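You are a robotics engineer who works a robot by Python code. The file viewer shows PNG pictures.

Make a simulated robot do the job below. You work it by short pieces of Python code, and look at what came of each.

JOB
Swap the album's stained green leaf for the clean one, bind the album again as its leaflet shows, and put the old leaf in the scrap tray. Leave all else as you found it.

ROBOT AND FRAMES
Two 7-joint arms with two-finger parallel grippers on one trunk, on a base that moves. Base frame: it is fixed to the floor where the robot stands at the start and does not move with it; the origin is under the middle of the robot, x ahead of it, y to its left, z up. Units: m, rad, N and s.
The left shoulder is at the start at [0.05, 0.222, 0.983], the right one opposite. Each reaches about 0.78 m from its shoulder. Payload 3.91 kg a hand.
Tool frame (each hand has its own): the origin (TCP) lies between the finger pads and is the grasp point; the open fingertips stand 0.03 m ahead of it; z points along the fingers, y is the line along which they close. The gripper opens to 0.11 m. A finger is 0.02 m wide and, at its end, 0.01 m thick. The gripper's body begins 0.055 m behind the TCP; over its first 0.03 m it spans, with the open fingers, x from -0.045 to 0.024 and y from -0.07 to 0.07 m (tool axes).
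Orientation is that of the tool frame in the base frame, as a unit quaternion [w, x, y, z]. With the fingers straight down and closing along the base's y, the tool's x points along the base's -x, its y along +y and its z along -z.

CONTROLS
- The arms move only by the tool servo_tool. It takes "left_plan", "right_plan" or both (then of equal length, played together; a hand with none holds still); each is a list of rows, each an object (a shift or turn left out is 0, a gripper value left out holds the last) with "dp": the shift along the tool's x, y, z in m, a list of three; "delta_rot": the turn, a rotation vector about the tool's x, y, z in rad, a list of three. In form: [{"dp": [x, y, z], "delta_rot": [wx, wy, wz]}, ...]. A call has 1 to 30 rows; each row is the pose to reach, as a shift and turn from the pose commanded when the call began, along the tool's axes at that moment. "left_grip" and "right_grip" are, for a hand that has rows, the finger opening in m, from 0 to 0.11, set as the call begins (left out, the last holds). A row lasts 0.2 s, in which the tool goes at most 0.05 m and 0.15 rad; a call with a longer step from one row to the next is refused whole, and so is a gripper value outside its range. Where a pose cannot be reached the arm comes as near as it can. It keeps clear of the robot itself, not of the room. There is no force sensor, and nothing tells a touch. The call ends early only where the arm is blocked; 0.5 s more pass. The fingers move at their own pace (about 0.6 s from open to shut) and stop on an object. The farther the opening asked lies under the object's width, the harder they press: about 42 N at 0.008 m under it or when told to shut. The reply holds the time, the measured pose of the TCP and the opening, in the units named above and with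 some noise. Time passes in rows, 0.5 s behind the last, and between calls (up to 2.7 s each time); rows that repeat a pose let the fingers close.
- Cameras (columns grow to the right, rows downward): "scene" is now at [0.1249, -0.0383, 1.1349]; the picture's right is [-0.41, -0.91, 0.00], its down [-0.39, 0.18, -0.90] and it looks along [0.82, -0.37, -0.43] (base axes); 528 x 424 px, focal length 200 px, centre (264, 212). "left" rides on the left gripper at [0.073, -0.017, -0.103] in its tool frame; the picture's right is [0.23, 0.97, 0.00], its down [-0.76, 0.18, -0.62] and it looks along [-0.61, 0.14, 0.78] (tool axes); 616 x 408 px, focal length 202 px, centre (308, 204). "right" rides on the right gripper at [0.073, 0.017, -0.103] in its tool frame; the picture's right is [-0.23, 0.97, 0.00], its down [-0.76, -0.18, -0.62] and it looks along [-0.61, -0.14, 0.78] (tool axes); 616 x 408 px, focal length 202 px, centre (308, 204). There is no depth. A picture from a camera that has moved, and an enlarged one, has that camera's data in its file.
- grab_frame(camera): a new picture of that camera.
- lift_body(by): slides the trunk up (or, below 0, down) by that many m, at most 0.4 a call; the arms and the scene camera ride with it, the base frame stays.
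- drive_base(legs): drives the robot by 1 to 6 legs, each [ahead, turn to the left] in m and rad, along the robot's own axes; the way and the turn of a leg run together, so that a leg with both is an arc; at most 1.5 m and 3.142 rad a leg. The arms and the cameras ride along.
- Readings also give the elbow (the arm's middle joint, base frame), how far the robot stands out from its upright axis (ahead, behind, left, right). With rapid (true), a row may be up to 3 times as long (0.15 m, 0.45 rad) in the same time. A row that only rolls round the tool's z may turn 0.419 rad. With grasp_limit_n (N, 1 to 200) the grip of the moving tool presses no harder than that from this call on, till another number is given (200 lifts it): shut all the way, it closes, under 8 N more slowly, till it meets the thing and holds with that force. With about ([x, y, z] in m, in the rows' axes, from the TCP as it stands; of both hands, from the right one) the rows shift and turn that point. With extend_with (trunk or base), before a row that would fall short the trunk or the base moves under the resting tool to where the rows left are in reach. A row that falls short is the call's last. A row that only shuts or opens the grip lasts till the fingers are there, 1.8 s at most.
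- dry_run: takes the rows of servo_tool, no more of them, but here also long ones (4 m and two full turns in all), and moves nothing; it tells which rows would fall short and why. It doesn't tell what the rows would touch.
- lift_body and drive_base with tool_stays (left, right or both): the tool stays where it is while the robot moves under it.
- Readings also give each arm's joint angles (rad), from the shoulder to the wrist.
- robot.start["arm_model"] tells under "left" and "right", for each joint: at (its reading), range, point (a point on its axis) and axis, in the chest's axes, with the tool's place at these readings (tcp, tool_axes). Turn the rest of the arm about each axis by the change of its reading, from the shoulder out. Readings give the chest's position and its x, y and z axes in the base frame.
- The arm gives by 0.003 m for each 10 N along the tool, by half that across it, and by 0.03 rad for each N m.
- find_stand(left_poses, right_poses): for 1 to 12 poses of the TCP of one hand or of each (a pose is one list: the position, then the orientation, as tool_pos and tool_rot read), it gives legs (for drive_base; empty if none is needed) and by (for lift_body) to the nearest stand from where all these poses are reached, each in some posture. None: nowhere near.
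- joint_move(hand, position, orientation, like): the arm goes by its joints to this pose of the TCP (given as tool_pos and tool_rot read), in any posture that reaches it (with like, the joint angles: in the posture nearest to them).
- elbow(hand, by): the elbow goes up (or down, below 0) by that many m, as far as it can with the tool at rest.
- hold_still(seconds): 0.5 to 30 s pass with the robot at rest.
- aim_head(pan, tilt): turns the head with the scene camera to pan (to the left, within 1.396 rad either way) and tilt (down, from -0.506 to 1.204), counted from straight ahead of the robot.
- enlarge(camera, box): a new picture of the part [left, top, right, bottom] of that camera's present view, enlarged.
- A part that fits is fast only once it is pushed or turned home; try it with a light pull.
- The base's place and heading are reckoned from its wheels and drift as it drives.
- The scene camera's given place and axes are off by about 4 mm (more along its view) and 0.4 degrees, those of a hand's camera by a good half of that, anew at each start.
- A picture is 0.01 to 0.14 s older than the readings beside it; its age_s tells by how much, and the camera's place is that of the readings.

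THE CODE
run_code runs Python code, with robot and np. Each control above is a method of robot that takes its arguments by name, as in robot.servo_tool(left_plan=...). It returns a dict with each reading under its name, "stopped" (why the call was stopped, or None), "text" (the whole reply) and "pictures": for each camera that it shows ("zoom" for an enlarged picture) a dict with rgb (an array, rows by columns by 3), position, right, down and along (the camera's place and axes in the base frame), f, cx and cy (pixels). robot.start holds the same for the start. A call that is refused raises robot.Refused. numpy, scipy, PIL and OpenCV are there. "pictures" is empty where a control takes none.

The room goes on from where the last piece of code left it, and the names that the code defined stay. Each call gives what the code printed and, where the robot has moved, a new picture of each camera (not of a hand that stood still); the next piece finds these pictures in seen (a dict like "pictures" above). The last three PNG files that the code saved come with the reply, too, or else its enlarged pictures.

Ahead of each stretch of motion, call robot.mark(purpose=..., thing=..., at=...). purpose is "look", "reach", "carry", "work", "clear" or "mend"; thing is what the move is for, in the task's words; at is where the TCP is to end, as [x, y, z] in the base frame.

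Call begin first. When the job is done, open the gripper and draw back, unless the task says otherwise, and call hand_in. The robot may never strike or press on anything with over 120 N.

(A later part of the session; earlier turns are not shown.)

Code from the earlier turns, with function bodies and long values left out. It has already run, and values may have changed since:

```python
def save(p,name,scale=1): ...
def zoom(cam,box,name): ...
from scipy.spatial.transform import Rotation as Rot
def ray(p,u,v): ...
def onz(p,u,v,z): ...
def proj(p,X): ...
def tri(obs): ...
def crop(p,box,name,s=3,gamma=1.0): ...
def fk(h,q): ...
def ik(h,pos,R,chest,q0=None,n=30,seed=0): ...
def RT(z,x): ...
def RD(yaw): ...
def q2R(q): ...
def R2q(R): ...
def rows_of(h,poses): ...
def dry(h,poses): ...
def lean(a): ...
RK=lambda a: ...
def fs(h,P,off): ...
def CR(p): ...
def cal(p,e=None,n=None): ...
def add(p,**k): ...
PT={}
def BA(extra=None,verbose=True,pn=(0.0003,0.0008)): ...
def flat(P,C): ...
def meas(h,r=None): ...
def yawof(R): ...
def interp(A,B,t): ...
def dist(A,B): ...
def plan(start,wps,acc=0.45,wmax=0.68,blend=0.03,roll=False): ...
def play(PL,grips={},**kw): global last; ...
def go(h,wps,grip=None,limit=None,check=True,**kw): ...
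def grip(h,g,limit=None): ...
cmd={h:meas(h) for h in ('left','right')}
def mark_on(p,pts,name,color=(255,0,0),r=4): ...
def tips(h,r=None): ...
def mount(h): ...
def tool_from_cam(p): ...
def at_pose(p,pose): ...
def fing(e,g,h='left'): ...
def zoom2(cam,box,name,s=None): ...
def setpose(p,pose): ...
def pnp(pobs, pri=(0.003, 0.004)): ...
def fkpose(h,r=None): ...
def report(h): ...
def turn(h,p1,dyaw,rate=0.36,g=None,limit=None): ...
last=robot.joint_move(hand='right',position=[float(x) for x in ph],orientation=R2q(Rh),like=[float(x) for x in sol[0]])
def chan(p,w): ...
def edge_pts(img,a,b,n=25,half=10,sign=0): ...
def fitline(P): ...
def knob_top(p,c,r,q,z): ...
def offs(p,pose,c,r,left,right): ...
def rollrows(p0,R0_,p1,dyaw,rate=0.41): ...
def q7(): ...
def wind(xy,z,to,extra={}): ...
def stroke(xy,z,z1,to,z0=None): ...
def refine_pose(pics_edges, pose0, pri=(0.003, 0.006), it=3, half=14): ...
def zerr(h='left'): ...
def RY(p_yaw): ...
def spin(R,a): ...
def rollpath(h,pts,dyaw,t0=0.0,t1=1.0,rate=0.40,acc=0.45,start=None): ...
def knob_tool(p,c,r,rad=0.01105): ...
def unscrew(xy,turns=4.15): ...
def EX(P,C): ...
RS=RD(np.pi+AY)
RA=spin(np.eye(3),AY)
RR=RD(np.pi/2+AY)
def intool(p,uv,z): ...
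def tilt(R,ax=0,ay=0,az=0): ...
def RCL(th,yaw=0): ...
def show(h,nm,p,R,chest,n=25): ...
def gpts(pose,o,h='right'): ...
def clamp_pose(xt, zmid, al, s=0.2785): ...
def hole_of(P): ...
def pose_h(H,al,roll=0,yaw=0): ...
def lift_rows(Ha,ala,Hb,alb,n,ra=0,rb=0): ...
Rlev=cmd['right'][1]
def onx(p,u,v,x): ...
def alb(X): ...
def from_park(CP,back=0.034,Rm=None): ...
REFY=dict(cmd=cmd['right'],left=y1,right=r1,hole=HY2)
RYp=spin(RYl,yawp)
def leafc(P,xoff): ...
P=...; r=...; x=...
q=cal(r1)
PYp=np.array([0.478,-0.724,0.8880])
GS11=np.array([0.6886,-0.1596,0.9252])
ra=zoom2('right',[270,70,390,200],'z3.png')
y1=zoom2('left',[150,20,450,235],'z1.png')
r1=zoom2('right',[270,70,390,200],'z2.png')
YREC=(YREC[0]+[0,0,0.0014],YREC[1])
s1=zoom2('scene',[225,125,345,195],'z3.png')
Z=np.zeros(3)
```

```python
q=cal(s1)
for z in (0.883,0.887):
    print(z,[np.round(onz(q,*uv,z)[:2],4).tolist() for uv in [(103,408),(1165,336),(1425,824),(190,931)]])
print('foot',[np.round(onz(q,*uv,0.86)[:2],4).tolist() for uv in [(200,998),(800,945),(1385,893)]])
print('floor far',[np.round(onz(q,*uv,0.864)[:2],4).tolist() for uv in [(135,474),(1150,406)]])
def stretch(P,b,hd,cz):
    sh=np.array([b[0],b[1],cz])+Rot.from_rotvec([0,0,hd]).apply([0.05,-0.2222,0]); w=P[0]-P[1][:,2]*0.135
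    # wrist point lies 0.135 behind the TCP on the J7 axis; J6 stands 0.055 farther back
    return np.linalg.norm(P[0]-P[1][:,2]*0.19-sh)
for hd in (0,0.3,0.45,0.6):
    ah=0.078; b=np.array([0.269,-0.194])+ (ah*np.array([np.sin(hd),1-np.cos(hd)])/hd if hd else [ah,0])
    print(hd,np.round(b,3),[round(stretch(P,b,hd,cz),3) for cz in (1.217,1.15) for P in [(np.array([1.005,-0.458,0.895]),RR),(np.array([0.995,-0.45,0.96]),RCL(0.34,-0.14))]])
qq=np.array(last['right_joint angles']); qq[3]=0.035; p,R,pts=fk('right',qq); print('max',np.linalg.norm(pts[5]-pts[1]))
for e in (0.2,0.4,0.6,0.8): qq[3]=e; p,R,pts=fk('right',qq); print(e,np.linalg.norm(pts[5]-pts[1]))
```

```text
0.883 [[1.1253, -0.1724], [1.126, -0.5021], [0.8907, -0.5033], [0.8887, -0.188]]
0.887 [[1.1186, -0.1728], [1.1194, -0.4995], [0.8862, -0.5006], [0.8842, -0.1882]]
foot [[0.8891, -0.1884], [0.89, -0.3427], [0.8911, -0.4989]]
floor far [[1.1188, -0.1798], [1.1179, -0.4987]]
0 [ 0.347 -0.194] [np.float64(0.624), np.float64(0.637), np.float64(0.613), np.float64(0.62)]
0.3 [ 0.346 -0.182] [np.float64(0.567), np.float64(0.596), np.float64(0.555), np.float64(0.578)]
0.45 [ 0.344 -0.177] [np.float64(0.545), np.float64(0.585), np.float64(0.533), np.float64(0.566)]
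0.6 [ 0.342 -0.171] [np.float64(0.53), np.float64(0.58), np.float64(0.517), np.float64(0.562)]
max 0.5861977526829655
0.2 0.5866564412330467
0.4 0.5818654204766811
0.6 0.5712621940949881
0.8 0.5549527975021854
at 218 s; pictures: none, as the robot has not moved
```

```python
T3=np.array([0.7058,-0.4003,0.9235])
p0,R0_=cmd['right']
RR2=spin(RR,np.pi)
def chain(h,poses,q0=None,chest=None,hd=0):
    q=np.array(q0 if q0 is not None else last[h+'_joint angles']); ch=np.array(chest if chest is not None else last['chest position']); out=[]
    Rz=Rot.from_rotvec([0,0,-hd]).as_matrix()
    for P in poses:
        s=ik(h,Rz@(P[0]-ch),Rz@P[1],np.zeros(3),q0=q,n=1)
        if not s: out.append(None); continue
        q=s[0]; out.append(q)
    return out
opts={}
Rm=RT([0.45,0.45,-0.77],[1,0,0.6])
opts['RR']=plan(cmd['right'],[(p0+[-0.04,0,0],R0_,0.12,0.012),(p0+[-0.04,0.01,0.09],R0_,0.2,0.04),((0.58,-0.58,1.02),Rm,0.2,0.1),(T3+[0,0,0.05],RR,0.2,0.025),(T3+[0,0,0.014],RR,0.08)],acc=0.4)
opts['RR2']=plan(cmd['right'],[(p0+[-0.04,0,0],R0_,0.12,0.012),(p0+[-0.04,0.01,0.09],R0_,0.2,0.04),(T3+[0,0,0.06],RR2,0.2,0.035),(T3+[0,0,0.014],RR2,0.08)],acc=0.4)
for k,ps in opts.items():
    print(k,len(ps),dry('right',ps[::max(1,int(np.ceil(len(ps)/29)))]))
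    for P,qv in list(zip(ps,chain('right',ps)))[::3]+[(ps[-1],chain('right',ps)[-1])]: print('  ',np.round(P[0],3),round(gpts(P,0.03)[:,2].min(),3),None if qv is None else np.round(qv,2))
```

```text
RR 33 right hand would fall short: row 16 (row 16: joint 1 at its end (1 is at the shoulder); short by 0.023 m and 4.049 rad; another posture of the arm reaches the last pose; with extend_with the robot looks for a place from which the rows are in reach)
   [ 0.47  -0.724  0.888] 0.818 [-0.27  1.49 -1.41  1.53  1.57  1.68 -1.61]
   [ 0.438 -0.716  0.953] 0.883 [-0.35  1.69 -1.49  1.76  1.58  1.84 -1.64]
   [ 0.467 -0.686  0.987] 0.92 [-0.37  1.9  -1.43  1.9   1.42  1.69 -1.85]
   [ 0.498 -0.657  0.996] 0.941 [-0.4   2.07 -1.31  1.99  1.3   1.46 -2.01]
   [ 0.529 -0.628  1.005] 0.967 [-0.44  2.28 -1.15  2.07  1.24  1.23 -2.11]
   [ 0.56  -0.599  1.014] 0.975 [-0.5   2.51 -0.97  2.15  1.22  1.01 -2.16]
   [ 0.591 -0.563  1.015] 0.977 [-0.37  2.54 -0.72  2.17  0.91  0.62 -2.  ]
   [ 0.621 -0.522  1.005] 0.969 [-0.44  2.54 -0.41  2.14  0.46  0.42 -1.69]
   [ 0.65  -0.479  0.994] 0.96 [-0.58  2.54 -0.07  2.07 -0.32  0.4  -1.08]
   [ 0.68  -0.437  0.983] 0.952 [-0.8   2.54  0.3   1.95 -0.91  0.62 -0.69]
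   [ 0.706 -0.401  0.962] 0.932 [-1.09  2.54  0.68  1.81 -1.26  0.93 -0.62]
   [ 0.706 -0.4    0.938] 0.908 None
RR2 20 right hand would fall short: row 10, 11, 12, 13, 14, 15, 16, 17, 18, 19, 20 (row 10: joint 4 at its end (1 is at the shoulder); short by 0.012 m and 0.035 rad; another posture of the arm reaches the last pose; with extend_with the robot looks for a place from which the rows are in reach)
   [ 0.47  -0.724  0.888] 0.818 [-0.27  1.49 -1.41  1.53  1.57  1.68 -1.61]
   [ 0.439 -0.716  0.953] 0.883 [-0.35  1.69 -1.49  1.77  1.58  1.84 -1.64]
   [ 0.496 -0.647  0.979] 0.931 [-0.36  2.03 -1.33  2.26  1.73  1.42 -1.81]
   [ 0.558 -0.574  0.98 ] 0.941 None
   [ 0.62  -0.501  0.982] 0.943 None
   [ 0.682 -0.428  0.983] 0.95 [-0.83  2.54  0.41  2.04  1.77 -0.7  -0.5 ]
   [ 0.706 -0.4    0.945] 0.915 None
   [ 0.706 -0.4    0.938] 0.908 None
at 218 s; pictures: scene
```

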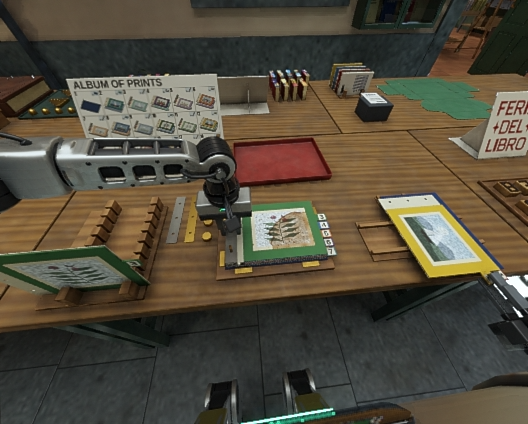

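```python
def sub(ps,n=29):
    idx=np.unique(np.round(np.linspace(0,len(ps)-1,min(n,len(ps)))).astype(int)); return [ps[i] for i in idx]
opts={}
for nm,(pm,Rm) in dict(a=((0.66,-0.56,0.99),RT([0.3,0.8,-0.5],[1,0,0.4])),b=((0.68,-0.58,0.99),RT([0.4,0.65,-0.65],[1,-0.1,0.5])),c=((0.68,-0.54,0.99),RT([0.15,0.9,-0.4],[1,0,0.3])),d=((0.70,-0.60,0.99),RT([0.5,0.5,-0.7],[1,0,0.6]))).items():
    ps=plan(cmd['right'],[(p0+[-0.04,0,0],R0_,0.12,0.012),(p0+[-0.04,0.01,0.09],R0_,0.2,0.04),(pm,Rm,0.2,0.12),(T3+[0,0,0.04],RR,0.2,0.02),(T3+[0,0,0.014],RR,0.08)],acc=0.4,wmax=0.72)
    opts[nm]=ps
    print(nm,len(ps),dry('right',sub(ps)))
    ch=chain('right',ps)
    for P,qv in list(zip(ps,ch))[::5]+[(ps[-1],ch[-1])]: print('  ',np.round(P[0],3),round(gpts(P,0.03)[:,2].min(),3),None if qv is None else np.round(qv,2))
```

```text
a 31 right hand would fall short: row 28, 29 (row 28: the arm would meet the robot's body; short by 0.003 m and 1.047 rad; another posture of the arm reaches the last pose; with extend_with the robot looks for a place from which the rows are in reach)
   [ 0.47  -0.724  0.888] 0.818 [-0.27  1.49 -1.41  1.53  1.57  1.68 -1.61]
   [ 0.472 -0.69   0.98 ] 0.909 [-0.34  1.82 -1.42  1.84  1.42  1.73 -1.74]
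   [ 0.566 -0.625  0.985] 0.925 [-0.36  1.97 -0.99  1.81  1.01  1.26 -1.73]
   [ 0.649 -0.56   0.988] 0.949 [-0.73  2.19 -0.36  1.68  0.64  1.04 -1.54]
   [ 0.678 -0.498  0.98 ] 0.941 [-0.83  2.54 -0.17  1.71  0.44  0.85 -1.63]
   [ 0.695 -0.437  0.97 ] 0.935 [-0.9   2.54  0.31  1.79 -0.63  0.69 -0.97]
   [ 0.706 -0.4    0.938] 0.908 None
   [ 0.706 -0.4    0.938] 0.908 None
b 31 right hand would fall short: row 28 (row 28: the arm would meet the robot's body; short by 0.009 m and 3.281 rad; another posture of the arm reaches the last pose; with extend_with the robot looks for a place from which the rows are in reach)
   [ 0.47  -0.724  0.888] 0.818 [-0.27  1.49 -1.41  1.53  1.57  1.68 -1.61]
   [ 0.475 -0.694  0.98 ] 0.91 [-0.35  1.84 -1.41  1.86  1.45  1.7  -1.75]
   [ 0.576 -0.638  0.985] 0.933 [-0.39  2.04 -0.99  1.87  1.15  1.17 -1.81]
   [ 0.665 -0.579  0.988] 0.948 [-0.71  2.35 -0.47  1.75  0.88  0.92 -1.67]
   [ 0.69  -0.512  0.98 ] 0.942 [-0.77  2.54 -0.18  1.76  0.41  0.68 -1.57]
   [ 0.7   -0.442  0.97 ] 0.936 [-0.88  2.54  0.3   1.81 -0.71  0.65 -0.88]
   [ 0.706 -0.4    0.938] 0.908 None
   [ 0.706 -0.4    0.938] 0.908 None
c 32 right hand would fall short: row 28, 29 (row 28: the arm would meet the robot's body; short by 0.003 m and 1.047 rad; another posture of the arm reaches the last pose; with extend_with the robot looks for a place from which the rows are in reach)
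   [ 0.47  -0.724  0.888] 0.818 [-0.27  1.49 -1.41  1.53  1.57  1.68 -1.61]
   [ 0.473 -0.689  0.98 ] 0.909 [-0.34  1.82 -1.41  1.83  1.41  1.73 -1.7 ]
   [ 0.571 -0.618  0.985] 0.921 [-0.34  1.9  -0.95  1.75  0.92  1.28 -1.57]
   [ 0.661 -0.549  0.988] 0.941 [-0.91  2.09 -0.09  1.52  0.49  1.19 -1.28]
   [ 0.689 -0.493  0.981] 0.941 [-0.95  2.44  0.01  1.53  0.28  1.05 -1.4 ]
   [ 0.698 -0.441  0.971] 0.934 [-0.93  2.54  0.29  1.7  -0.42  0.78 -1.11]
   [ 0.706 -0.4    0.945] 0.915 None
   [ 0.706 -0.4    0.938] 0.908 None
d 31 right hand would fall short: row 28 (row 28: joint 1, 2 at its end (1 is at the shoulder); short by 0.013 m and 4.328 rad; another posture of the arm reaches the last pose; with extend_with the robot looks for a place from which the rows are in reach)
   [ 0.47  -0.724  0.888] 0.818 [-0.27  1.49 -1.41  1.53  1.57  1.68 -1.61]
   [ 0.476 -0.697  0.98 ] 0.91 [-0.34  1.84 -1.41  1.86  1.48  1.7  -1.78]
   [ 0.581 -0.652  0.985] 0.935 [-0.37  2.05 -1.01  1.89  1.26  1.15 -1.95]
   [ 0.676 -0.603  0.988] 0.95 [-0.66  2.35 -0.51  1.8   1.05  0.79 -1.88]
   [ 0.702 -0.53   0.981] 0.945 [-0.73  2.54 -0.22  1.8   0.52  0.55 -1.7 ]
   [ 0.704 -0.449  0.97 ] 0.938 [-0.86  2.54  0.27  1.84 -0.75  0.59 -0.85]
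   [ 0.706 -0.4    0.938] 0.908 None
   [ 0.706 -0.4    0.938] 0.908 None
at 218 s; pictures: scene
```

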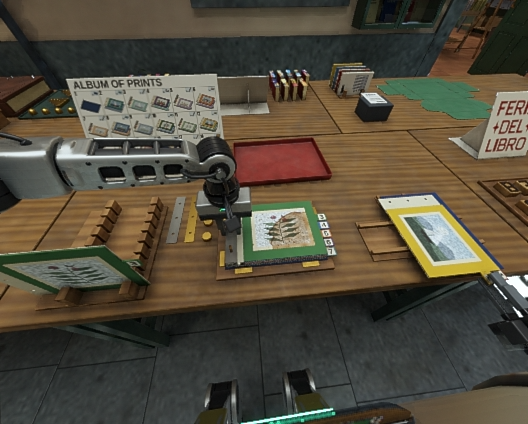

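```python
opts={}
for nm,(pm,Rm,bl) in dict(a=((0.70,-0.49,0.975),RCL(0.1),0.05),b=((0.71,-0.47,0.97),RT([0.0,0.95,-0.3],[1,0,0.3]),0.08),c=((0.72,-0.46,0.975),RT([-0.1,0.95,-0.3],[1,0.1,0.5]),0.08),d=((0.73,-0.47,0.975),RT([-0.1,0.95,-0.25],[1,0.1,0.9]),0.1)).items():
    ps=plan(cmd['right'],[(p0+[-0.04,0,0],R0_,0.12,0.012),(p0+[-0.04,0.0,0.09],R0_,0.2,0.04),((0.60,-0.63,0.98),spin(Rlev,-0.8),0.2,0.08),(pm,Rm,0.2,bl),(T3+[0,0,0.04],RR,0.2,0.02),(T3+[0,0,0.014],RR,0.08)],acc=0.4,wmax=0.72)
    opts[nm]=ps
    print(nm,len(ps),dry('right',sub(ps)), round(min(gpts(P,0.03)[:,2].min() for P in ps[8:]),3))
ch=np.array(last['chest position'])
for nm,R in (('RR',RR),('RR2',RR2)):
    S=ik('right',T3+[0,0,0.06],R,ch,n=25)
    print(nm)
    for s in S:
        print(np.round(s,2),np.round(fk('right',s)[2][3]+ch,2))
```

```text
a 34 right hand would fall short: row 28, 29 (row 28: the arm would meet the robot's body; short by 0.003 m and 1.047 rad; another posture of the arm reaches the last pose; with extend_with the robot looks for a place from which the rows are in reach) 0.908
b 33 right hand would fall short: row 28, 29 (row 28: the arm would meet the robot's body; short by 0.003 m and 1.047 rad; another posture of the arm reaches the last pose; with extend_with the robot looks for a place from which the rows are in reach) 0.908
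c 33 right hand would fall short: row 28, 29 (row 28: the arm would meet the robot's body; short by 0.003 m and 1.065 rad; another posture of the arm reaches the last pose; with extend_with the robot looks for a place from which the rows are in reach) 0.908
d 33 right hand would fall short: row 28, 29 (row 28: the arm would meet the robot's body; short by 0.003 m and 1.082 rad; another posture of the arm reaches the last pose; with extend_with the robot looks for a place from which the rows are in reach) 0.904
RR
[ 1.11  0.79 -1.11  1.83 -1.86  1.76 -0.62] [ 0.52 -0.62  1.13]
[ 1.77  0.81 -1.98  1.83 -1.5   1.28 -0.57] [ 0.54 -0.62  1.25]
[ 0.86  0.66 -0.76  1.83  1.08 -1.98  2.43] [ 0.51 -0.59  1.07]
[ 1.67  0.83 -1.84  1.83 -1.56  1.36 -0.57] [ 0.53 -0.62  1.23]
[ 0.86  0.66 -0.76  1.83 -2.06  1.98 -0.71] [ 0.51 -0.59  1.07]
[ 0.86  0.66 -0.76  1.83  1.08 -1.98  2.43] [ 0.51 -0.59  1.07]
[ 0.86  0.66 -0.76  1.83 -2.06  1.98 -0.71] [ 0.51 -0.59  1.07]
[ 1.43  0.85 -1.53  1.83 -1.68  1.53 -0.57] [ 0.53 -0.63  1.19]
[ 1.82  0.79 -2.04  1.83 -1.47  1.25 -0.57] [ 0.54 -0.62  1.26]
[-1.12  2.46  0.82  1.83  1.83 -1.06  2.53] [ 0.54 -0.59  1.31]
RR2
[ 0.96  0.73 -0.92  1.83 -1.96  1.87  2.48] [ 0.52 -0.6   1.09]
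[ 1.77  0.81 -1.98  1.83 -1.5   1.28  2.57] [ 0.54 -0.62  1.25]
[ 0.94  0.72 -0.88  1.83  1.16 -1.9  -0.67] [ 0.52 -0.6   1.09]
[ 0.87  0.67 -0.78  1.83  1.09 -1.96 -0.71] [ 0.51 -0.59  1.07]
[-1.03  2.54  0.67  1.83 -1.21  0.96  2.49] [ 0.54 -0.58  1.33]
[ 0.86  0.66 -0.76  1.83  1.08 -1.98 -0.72] [ 0.51 -0.59  1.07]
[-1.03  2.54  0.67  1.83  1.93 -0.96 -0.65] [ 0.54 -0.58  1.33]
[ 0.86  0.66 -0.76  1.83  1.08 -1.98 -0.72] [ 0.51 -0.59  1.07]
at 218 s; pictures: scene
```

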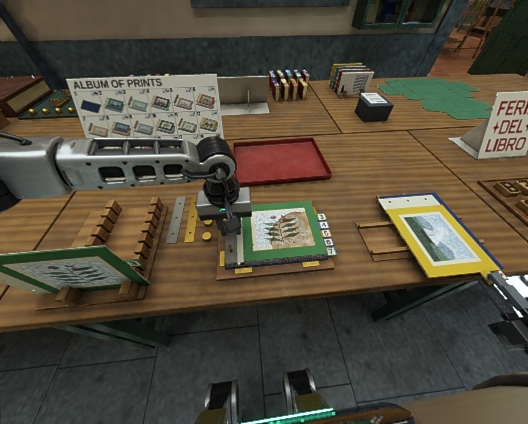

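```python
def pth(T,R=RR,pm=(0.70,-0.49,0.975),Rm=RCL(0.1),bl=0.05):
    return plan(cmd['right'],[(p0+[-0.04,0,0],R0_,0.12,0.012),(p0+[-0.04,0.0,0.09],R0_,0.2,0.04),((0.60,-0.63,0.98),spin(Rlev,-0.8),0.2,0.08),(pm,Rm,0.2,bl),(T+[0,0,0.04],R,0.2,0.02),(T+[0,0,0.014],R,0.08)],acc=0.4,wmax=0.72)
for d in ([0,-0.08,0],[0.05,0,0],[0,0,0.05]):
    print(d,dry('right',sub(pth(T3+np.array(d)))))
print(dry('right',sub(pth(T3,pm=(0.73,-0.46,0.945),bl=0.005))))
```

```text
[0, -0.08, 0] right hand would fall short: row 28, 29 (row 28: the arm would meet the robot's body; short by 0.001 m and 0.279 rad; another posture of the arm reaches the last pose; with extend_with the robot looks for a place from which the rows are in reach)
[0.05, 0, 0] right hand would fall short: row 28, 29 (row 28: the arm would meet the robot's body; short by 0.001 m and 0.349 rad; another posture of the arm reaches the last pose; with extend_with the robot looks for a place from which the rows are in reach)
[0, 0, 0.05] right hand would fall short: row 28, 29 (row 28: the arm would meet the robot's body; short by 0.004 m and 1.274 rad; another posture of the arm reaches the last pose; with extend_with the robot looks for a place from which the rows are in reach)
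right hand would fall short: row 28, 29 (row 28: the arm would meet the robot's body; short by 0.003 m and 1.047 rad; another posture of the arm reaches the last pose; with extend_with the robot looks for a place from which the rows are in reach)
at 218 s; pictures: scene
```

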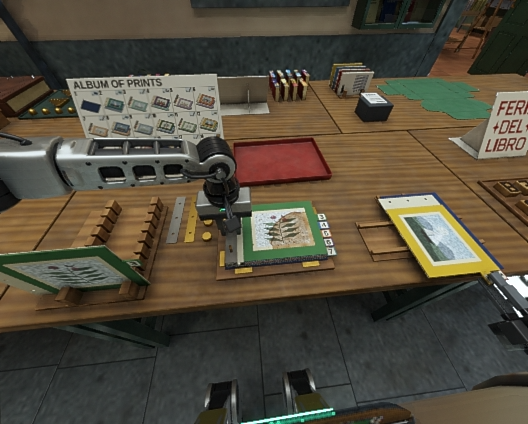

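```python
def rows_of(h,poses):
    p0_,R_=cmd[h]; out=[]; prev=np.zeros(3)
    for p,R in poses:
        r=Rot.from_matrix(R_.T@R).as_rotvec(); n=np.linalg.norm(r)
        if n>2:
            r2=r*(1-2*np.pi/n)
            if np.linalg.norm(r2-prev)<np.linalg.norm(r-prev): r=r2
        prev=r; out.append(dict(dp=[float(x) for x in R_.T@(np.array(p)-p0_)],delta_rot=[float(x) for x in r]))
    return out
print(dry('right',sub(pth(T3))))
opts={}
for nm,(pm,Rm) in dict(a=((0.66,-0.56,0.99),RT([0.3,0.8,-0.5],[1,0,0.4])),b=((0.68,-0.58,0.99),RT([0.4,0.65,-0.65],[1,-0.1,0.5])),c=((0.68,-0.54,0.99),RT([0.15,0.9,-0.4],[1,0,0.3]))).items():
    ps=plan(cmd['right'],[(p0+[-0.04,0,0],R0_,0.12,0.012),(p0+[-0.04,0.01,0.09],R0_,0.2,0.04),(pm,Rm,0.2,0.12),(T3+[0,0,0.04],RR,0.2,0.02),(T3+[0,0,0.014],RR,0.08)],acc=0.4,wmax=0.72)
    opts[nm]=ps
    print(nm,len(ps),dry('right',sub(ps)))
    ext=sub(ps,26)+[(T3,RR),(T3+[0,0,0.04],RR),(T3+[0.12,-0.05,0.04],RR)]
    print('   ext',dry('right',ext))
```

```text
every row is in reach
a 31 every row is in reach
   ext every row is in reach
b 31 every row is in reach
   ext every row is in reach
c 32 every row is in reach
   ext every row is in reach
at 218 s; pictures: scene
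```

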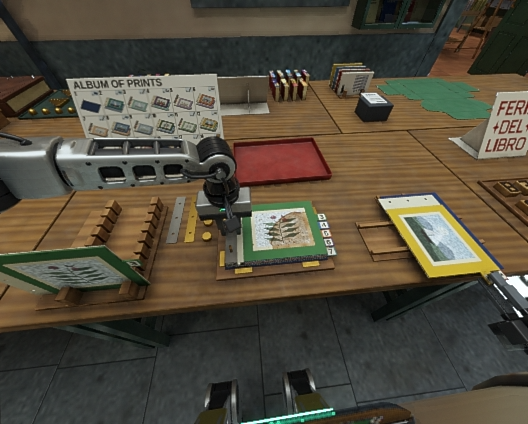

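```python
pm,Rm=(0.68,-0.54,0.985),RT([0.15,0.9,-0.4],[1,0,0.3])
pr=plan(cmd['right'],[(p0+[-0.04,0,0],R0_,0.12,0.014),(p0+[-0.035,0.01,0.085],R0_,0.22,0.045),(pm,Rm,0.22,0.12),(T3+[0,0,0.04],RR,0.22,0.02),(T3+[0,0,0.014],RR,0.1)],acc=0.5,wmax=0.735)
print(len(pr),dry('right',sub(pr,30)))
print([ (np.round(P[0],3).tolist(),round(gpts(P,0.034)[:,2].min(),3),round(gpts(P,0.034)[:,0].max(),3)) for P in pr[:10]])
OBSP=np.array([0.70,-0.112,0.995])
pl=plan(cmd['left'],[(GS11+[0.0002,-0.0003,0.038],RS,0.035,0.003),(GS11+[0.002,0.008,0.052],RS,0.08,0.01),(OBSP,RS,0.1)])
print(len(pl),max(dist(a,b)[1] for a,b in zip(pr[:-1],pr[1:])))
if len(pr)<=30:
    robot.mark(purpose='reach',thing='stained green leaf (tab 3)',at=[float(v) for v in T3])
    play({'right':pr,'left':pl},{'right':0.034})
    y1=zoom2('left',[150,20,420,199],'z1.png')
    r1=zoom2('right',[220,70,400,220],'z2.png')
```

```text
28 every row is in reach
[([0.468, -0.724, 0.888], np.float64(0.818), np.float64(0.499)), ([0.444, -0.724, 0.889], np.float64(0.819), np.float64(0.475)), ([0.44, -0.72, 0.925], np.float64(0.855), np.float64(0.47)), ([0.45, -0.71, 0.966], np.float64(0.895), np.float64(0.48)), ([0.472, -0.693, 0.974], np.float64(0.904), np.float64(0.503)), ([0.494, -0.677, 0.976], np.float64(0.905), np.float64(0.526)), ([0.516, -0.66, 0.977], np.float64(0.908), np.float64(0.547)), ([0.538, -0.644, 0.978], np.float64(0.91), np.float64(0.569)), ([0.56, -0.628, 0.979], np.float64(0.914), np.float64(0.59)), ([0.582, -0.612, 0.98], np.float64(0.917), np.float64(0.611))]
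10 0.14505970638703247
right t 224.5 cmd [ 0.7058 -0.4003  0.9375] err [ 0.6 -0.1  0.3] fk err [ 1.3  1.7 -0.6] mrad [-5.7 -2.8  2.8] [-2.4 -3.3  3.6] open 0.034 
    q [0.948, 0.749, -1.044, 1.791, -1.995, 1.728, -0.67] elbow [0.5102, -0.6073, 1.0898] chest z 1.2156 
left t 224.5 cmd [ 0.7   -0.112  0.995] err [-1.2 -1.2 -0.6] fk err [-0.9 -1.  -1.7] mrad [ 2.  -2.  -0.2] [0.7 1.5 0.4] open 0.027 
    q [1.56, 0.506, -1.663, 1.756, -1.597, 1.478, -1.906] elbow [0.5898, 0.1508, 1.2115] chest z 1.2156
at 224 s; pictures: scene, right, left, z1.png, z2.png
```

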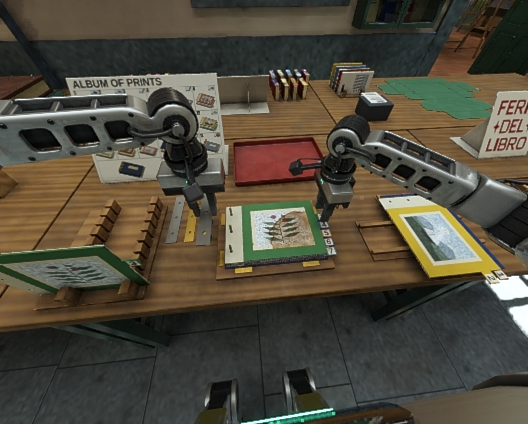

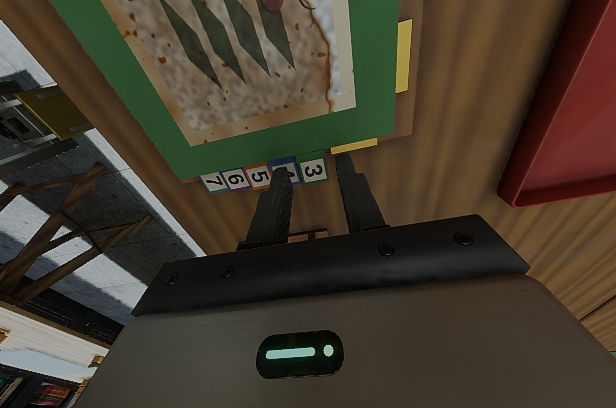

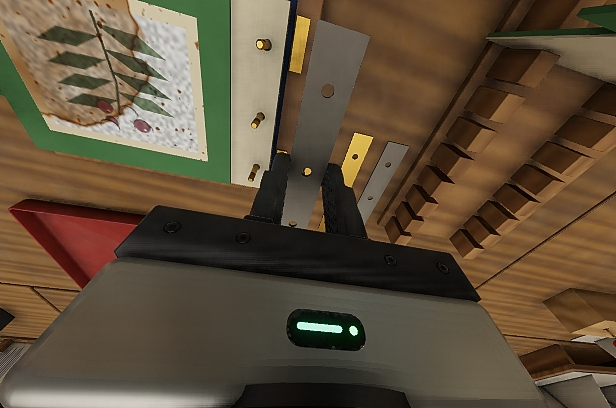

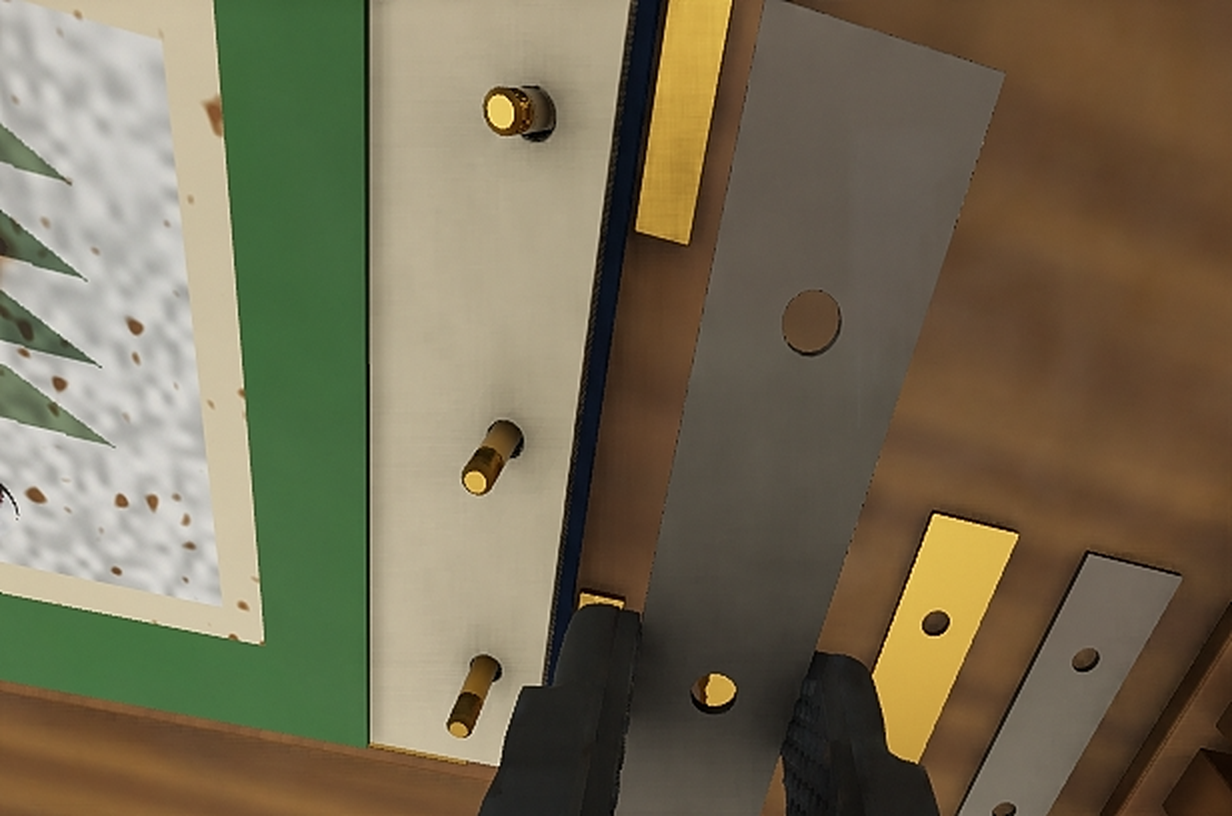

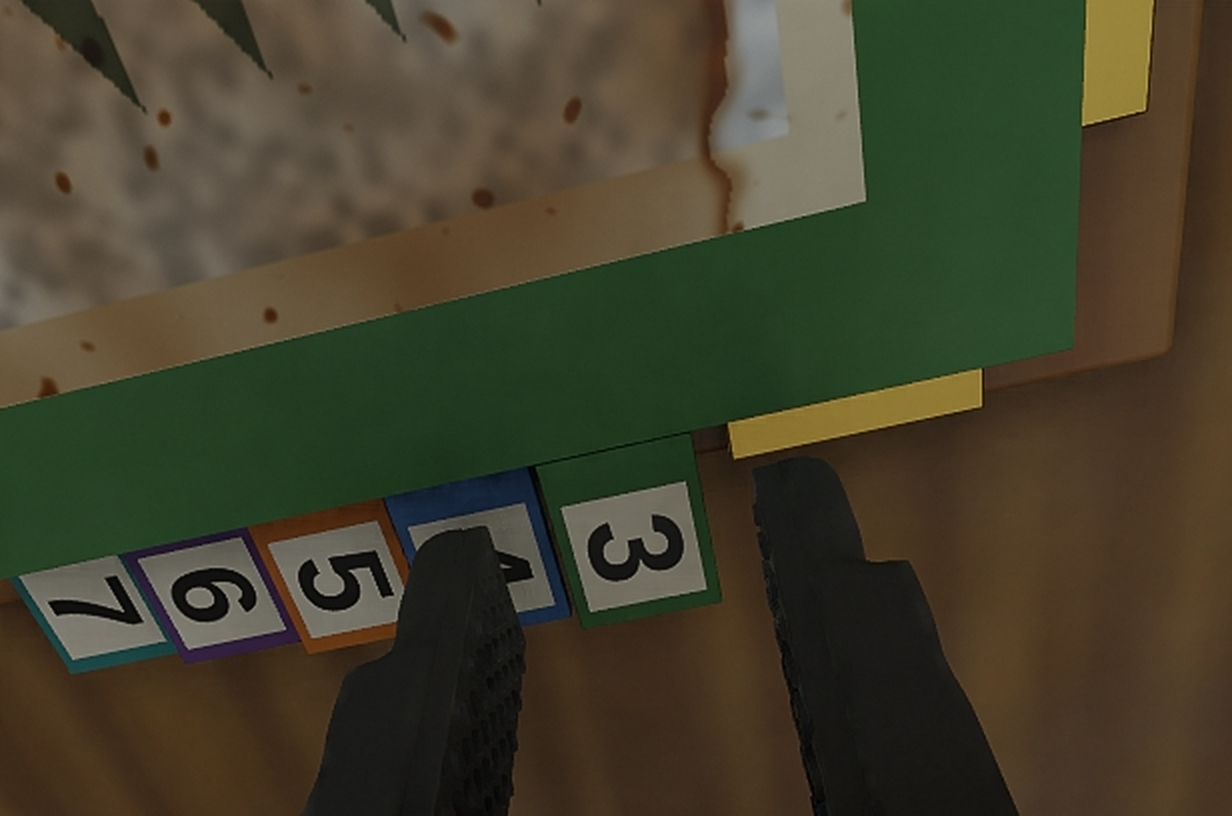

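```python
q=cal(r1)
for z in (0.8977,0.8985):
    C=np.array([onz(q,*uv,z) for uv in [(535,466),(691,434),(720,601),(583,629),(1073,348),(0,579)]])
    print(z,np.round(C[:,:2],4).tolist(),'w',np.linalg.norm(C[0]-C[1]).round(4),np.linalg.norm(C[2]-C[3]).round(4),'centre',C[:4].mean(0).round(4))
```

```text
0.8977 [[0.695, -0.388], [0.7169, -0.3887], [0.7158, -0.4158], [0.6945, -0.4156], [0.767, -0.3894], [0.6127, -0.3858]] w 0.0219 0.0213 centre [ 0.7055 -0.402   0.8977]
0.8985 [[0.6952, -0.3876], [0.7169, -0.3884], [0.7158, -0.4153], [0.6946, -0.4151], [0.7667, -0.389], [0.6133, -0.3854]] w 0.0217 0.0212 centre [ 0.7056 -0.4016  0.8985]
at 224 s; pictures: none, as the robot has not moved
```

```python
T3=np.array([0.7056,-0.4000,0.9237])
go('right',[(T3,RR,0.035)])
play({'right':[cmd['right']]},{'right':0.0},grasp_limit_n=200)
ra=zoom2('right',[220,70,400,220],'z3.png')
robot.mark(purpose='carry',thing='stained green leaf',at=[1.01,-0.458,0.897])
go('right',[(T3+[0,0,0.016],RR,0.025)])
y1=zoom2('left',[150,20,420,199],'z1.png')
r1=zoom2('right',[220,70,400,220],'z2.png')
```

```text
right t 225.3 cmd [ 0.7056 -0.4     0.9237] err [-0.5  0.  -0.3] fk err [1.3 1.3 0.2] mrad [-4.3 -1.4 -0. ] [-1.8 -4.4  1.9] open 0.0342 
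    q [0.927, 0.747, -1.056, 1.777, -2.016, 1.698, -0.677] elbow [0.5074, -0.6104, 1.0855] chest z 1.2156 
right t 225.8 cmd [ 0.7056 -0.4     0.9237] err [-0.7  0.  -0.3] fk err [ 0.5  0.5 -0.7] mrad [-4.3 -1.4  2.8] [-1.6 -0.8  0.6] open 0.021 
    q [0.925, 0.749, -1.056, 1.777, -2.014, 1.698, -0.677] elbow [0.5074, -0.6104, 1.0855] chest z 1.2156 
right t 226.9 cmd [ 0.7056 -0.4     0.9397] err [-0.7  0.6  1.2] fk err [ 0.8  1.4 -0.4] mrad [-7.1 -4.2 -0. ] [-4.8 -2.5  2.9] open 0.021 
    q [0.953, 0.75, -1.044, 1.796, -1.991, 1.735, -0.665] elbow [0.5097, -0.6081, 1.0906] chest z 1.2156
at 227 s; pictures: scene, right, z3.png, z1.png, z2.png
```

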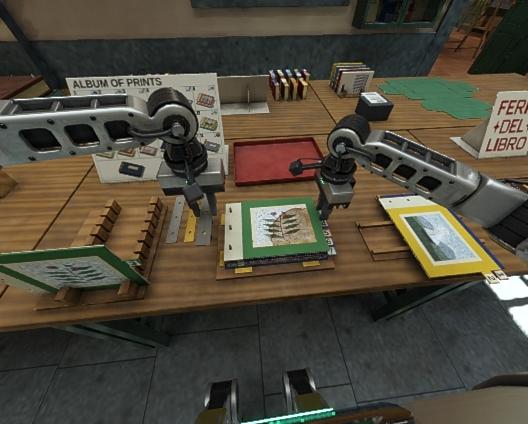

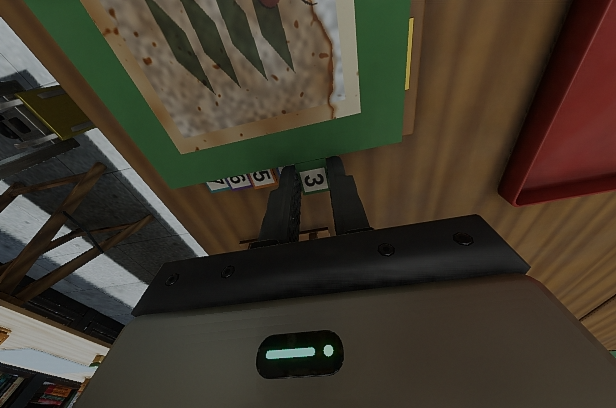

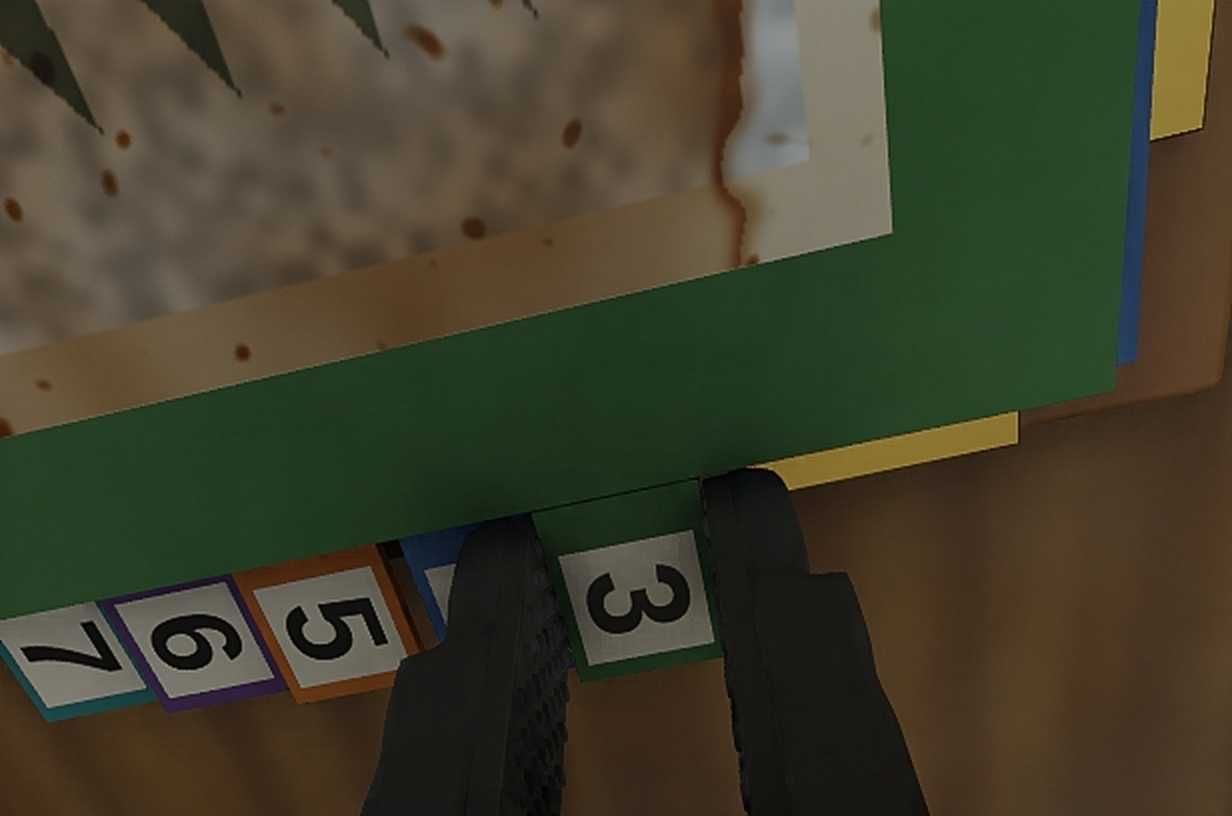

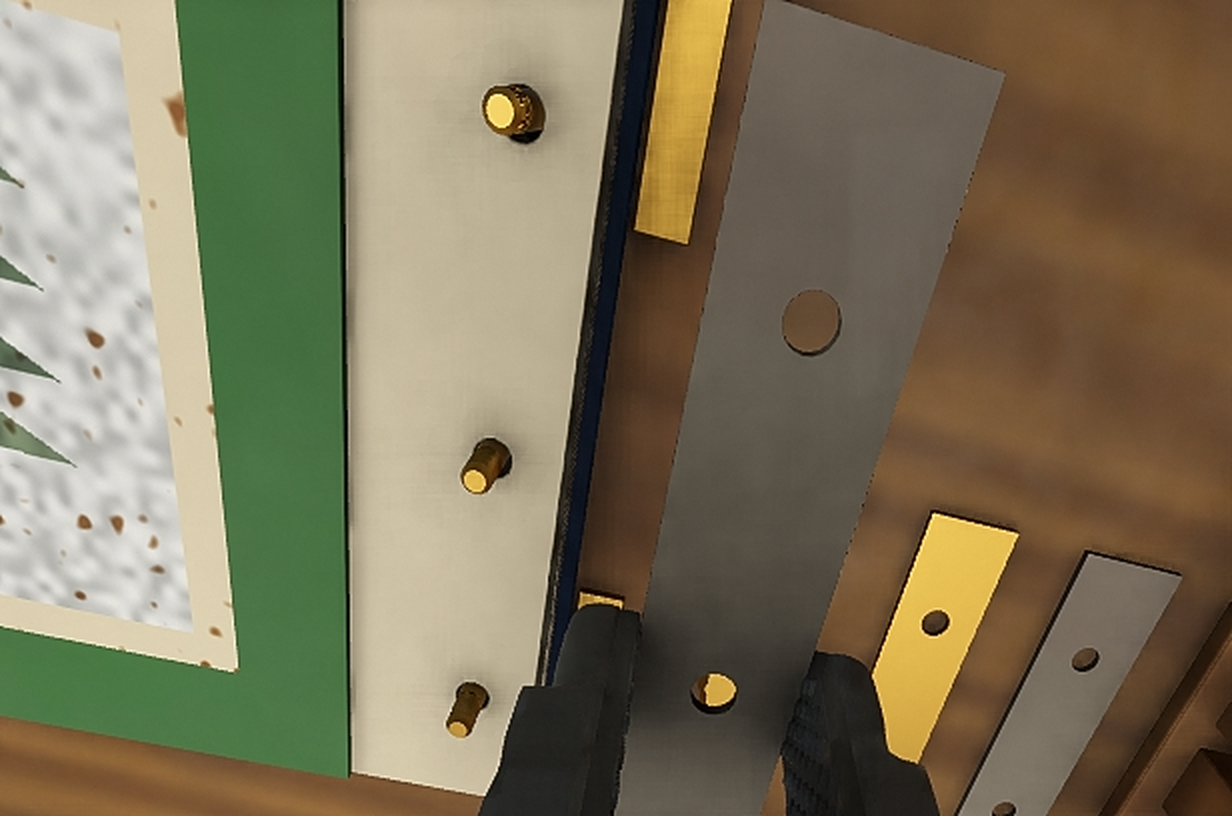

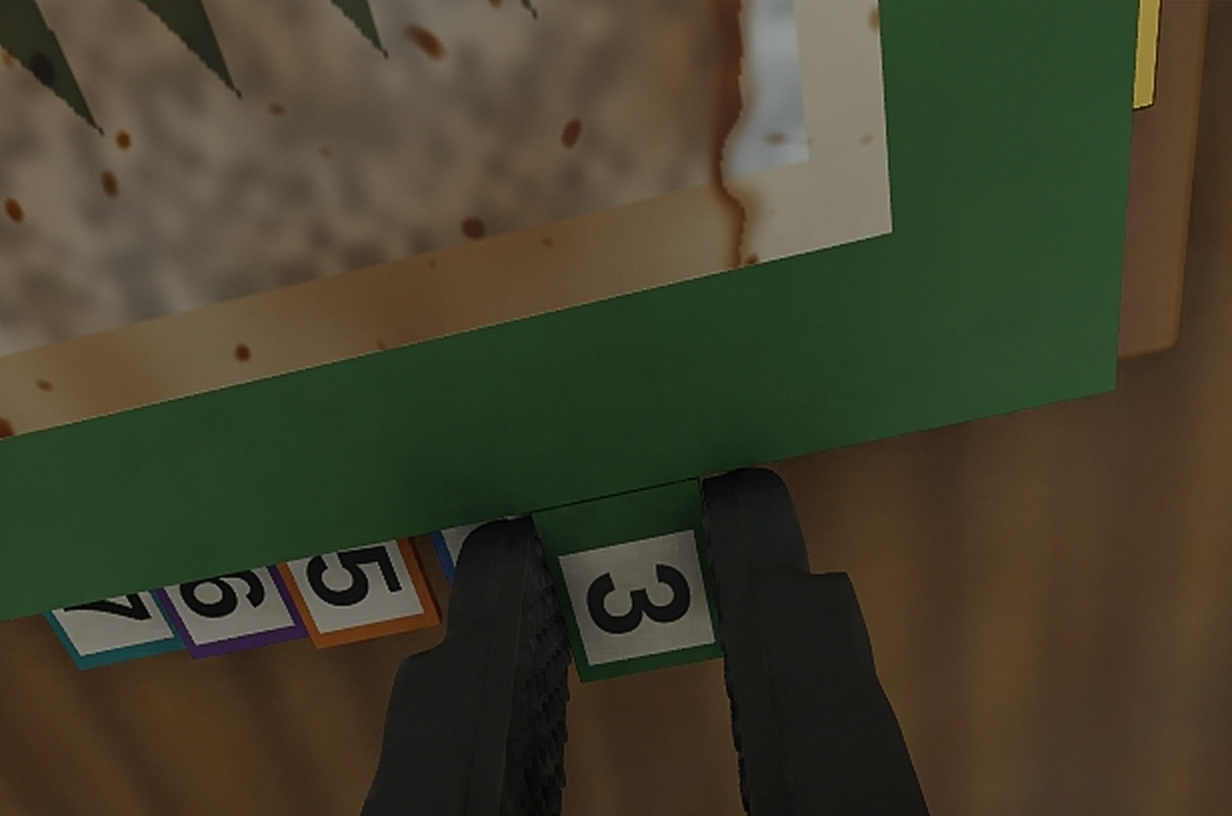

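```python
W1=np.array([0.85,-0.452,0.972])
go('right',[(T3+[0,0,0.044],RR,0.035,0.004),(W1,RR,0.13)],acc=0.3)
yB0=zoom2('left',[150,20,420,199],'z1.png')
r1=zoom2('right',[220,70,400,220],'z2.png')
sB0=zoom2('scene',[180,120,380,290],'z3.png')
rdB0={k:v for k,v in last.items() if k not in('pictures','text')}
```

```text
right t 229.6 cmd [ 0.85  -0.452  0.972] err [ 0.3 -0.3  0.8] fk err [ 1.  -0.1 -0.2] mrad [-1.4 -1.4  1.4] [-0.5 -1.7  0.6] open 0.021 
    q [1.244, 0.496, -1.07, 0.986, -2.0, 1.681, -1.162] elbow [0.5776, -0.5472, 1.137] chest z 1.2156
at 230 s; pictures: scene, right, z1.png, z2.png, z3.png
```

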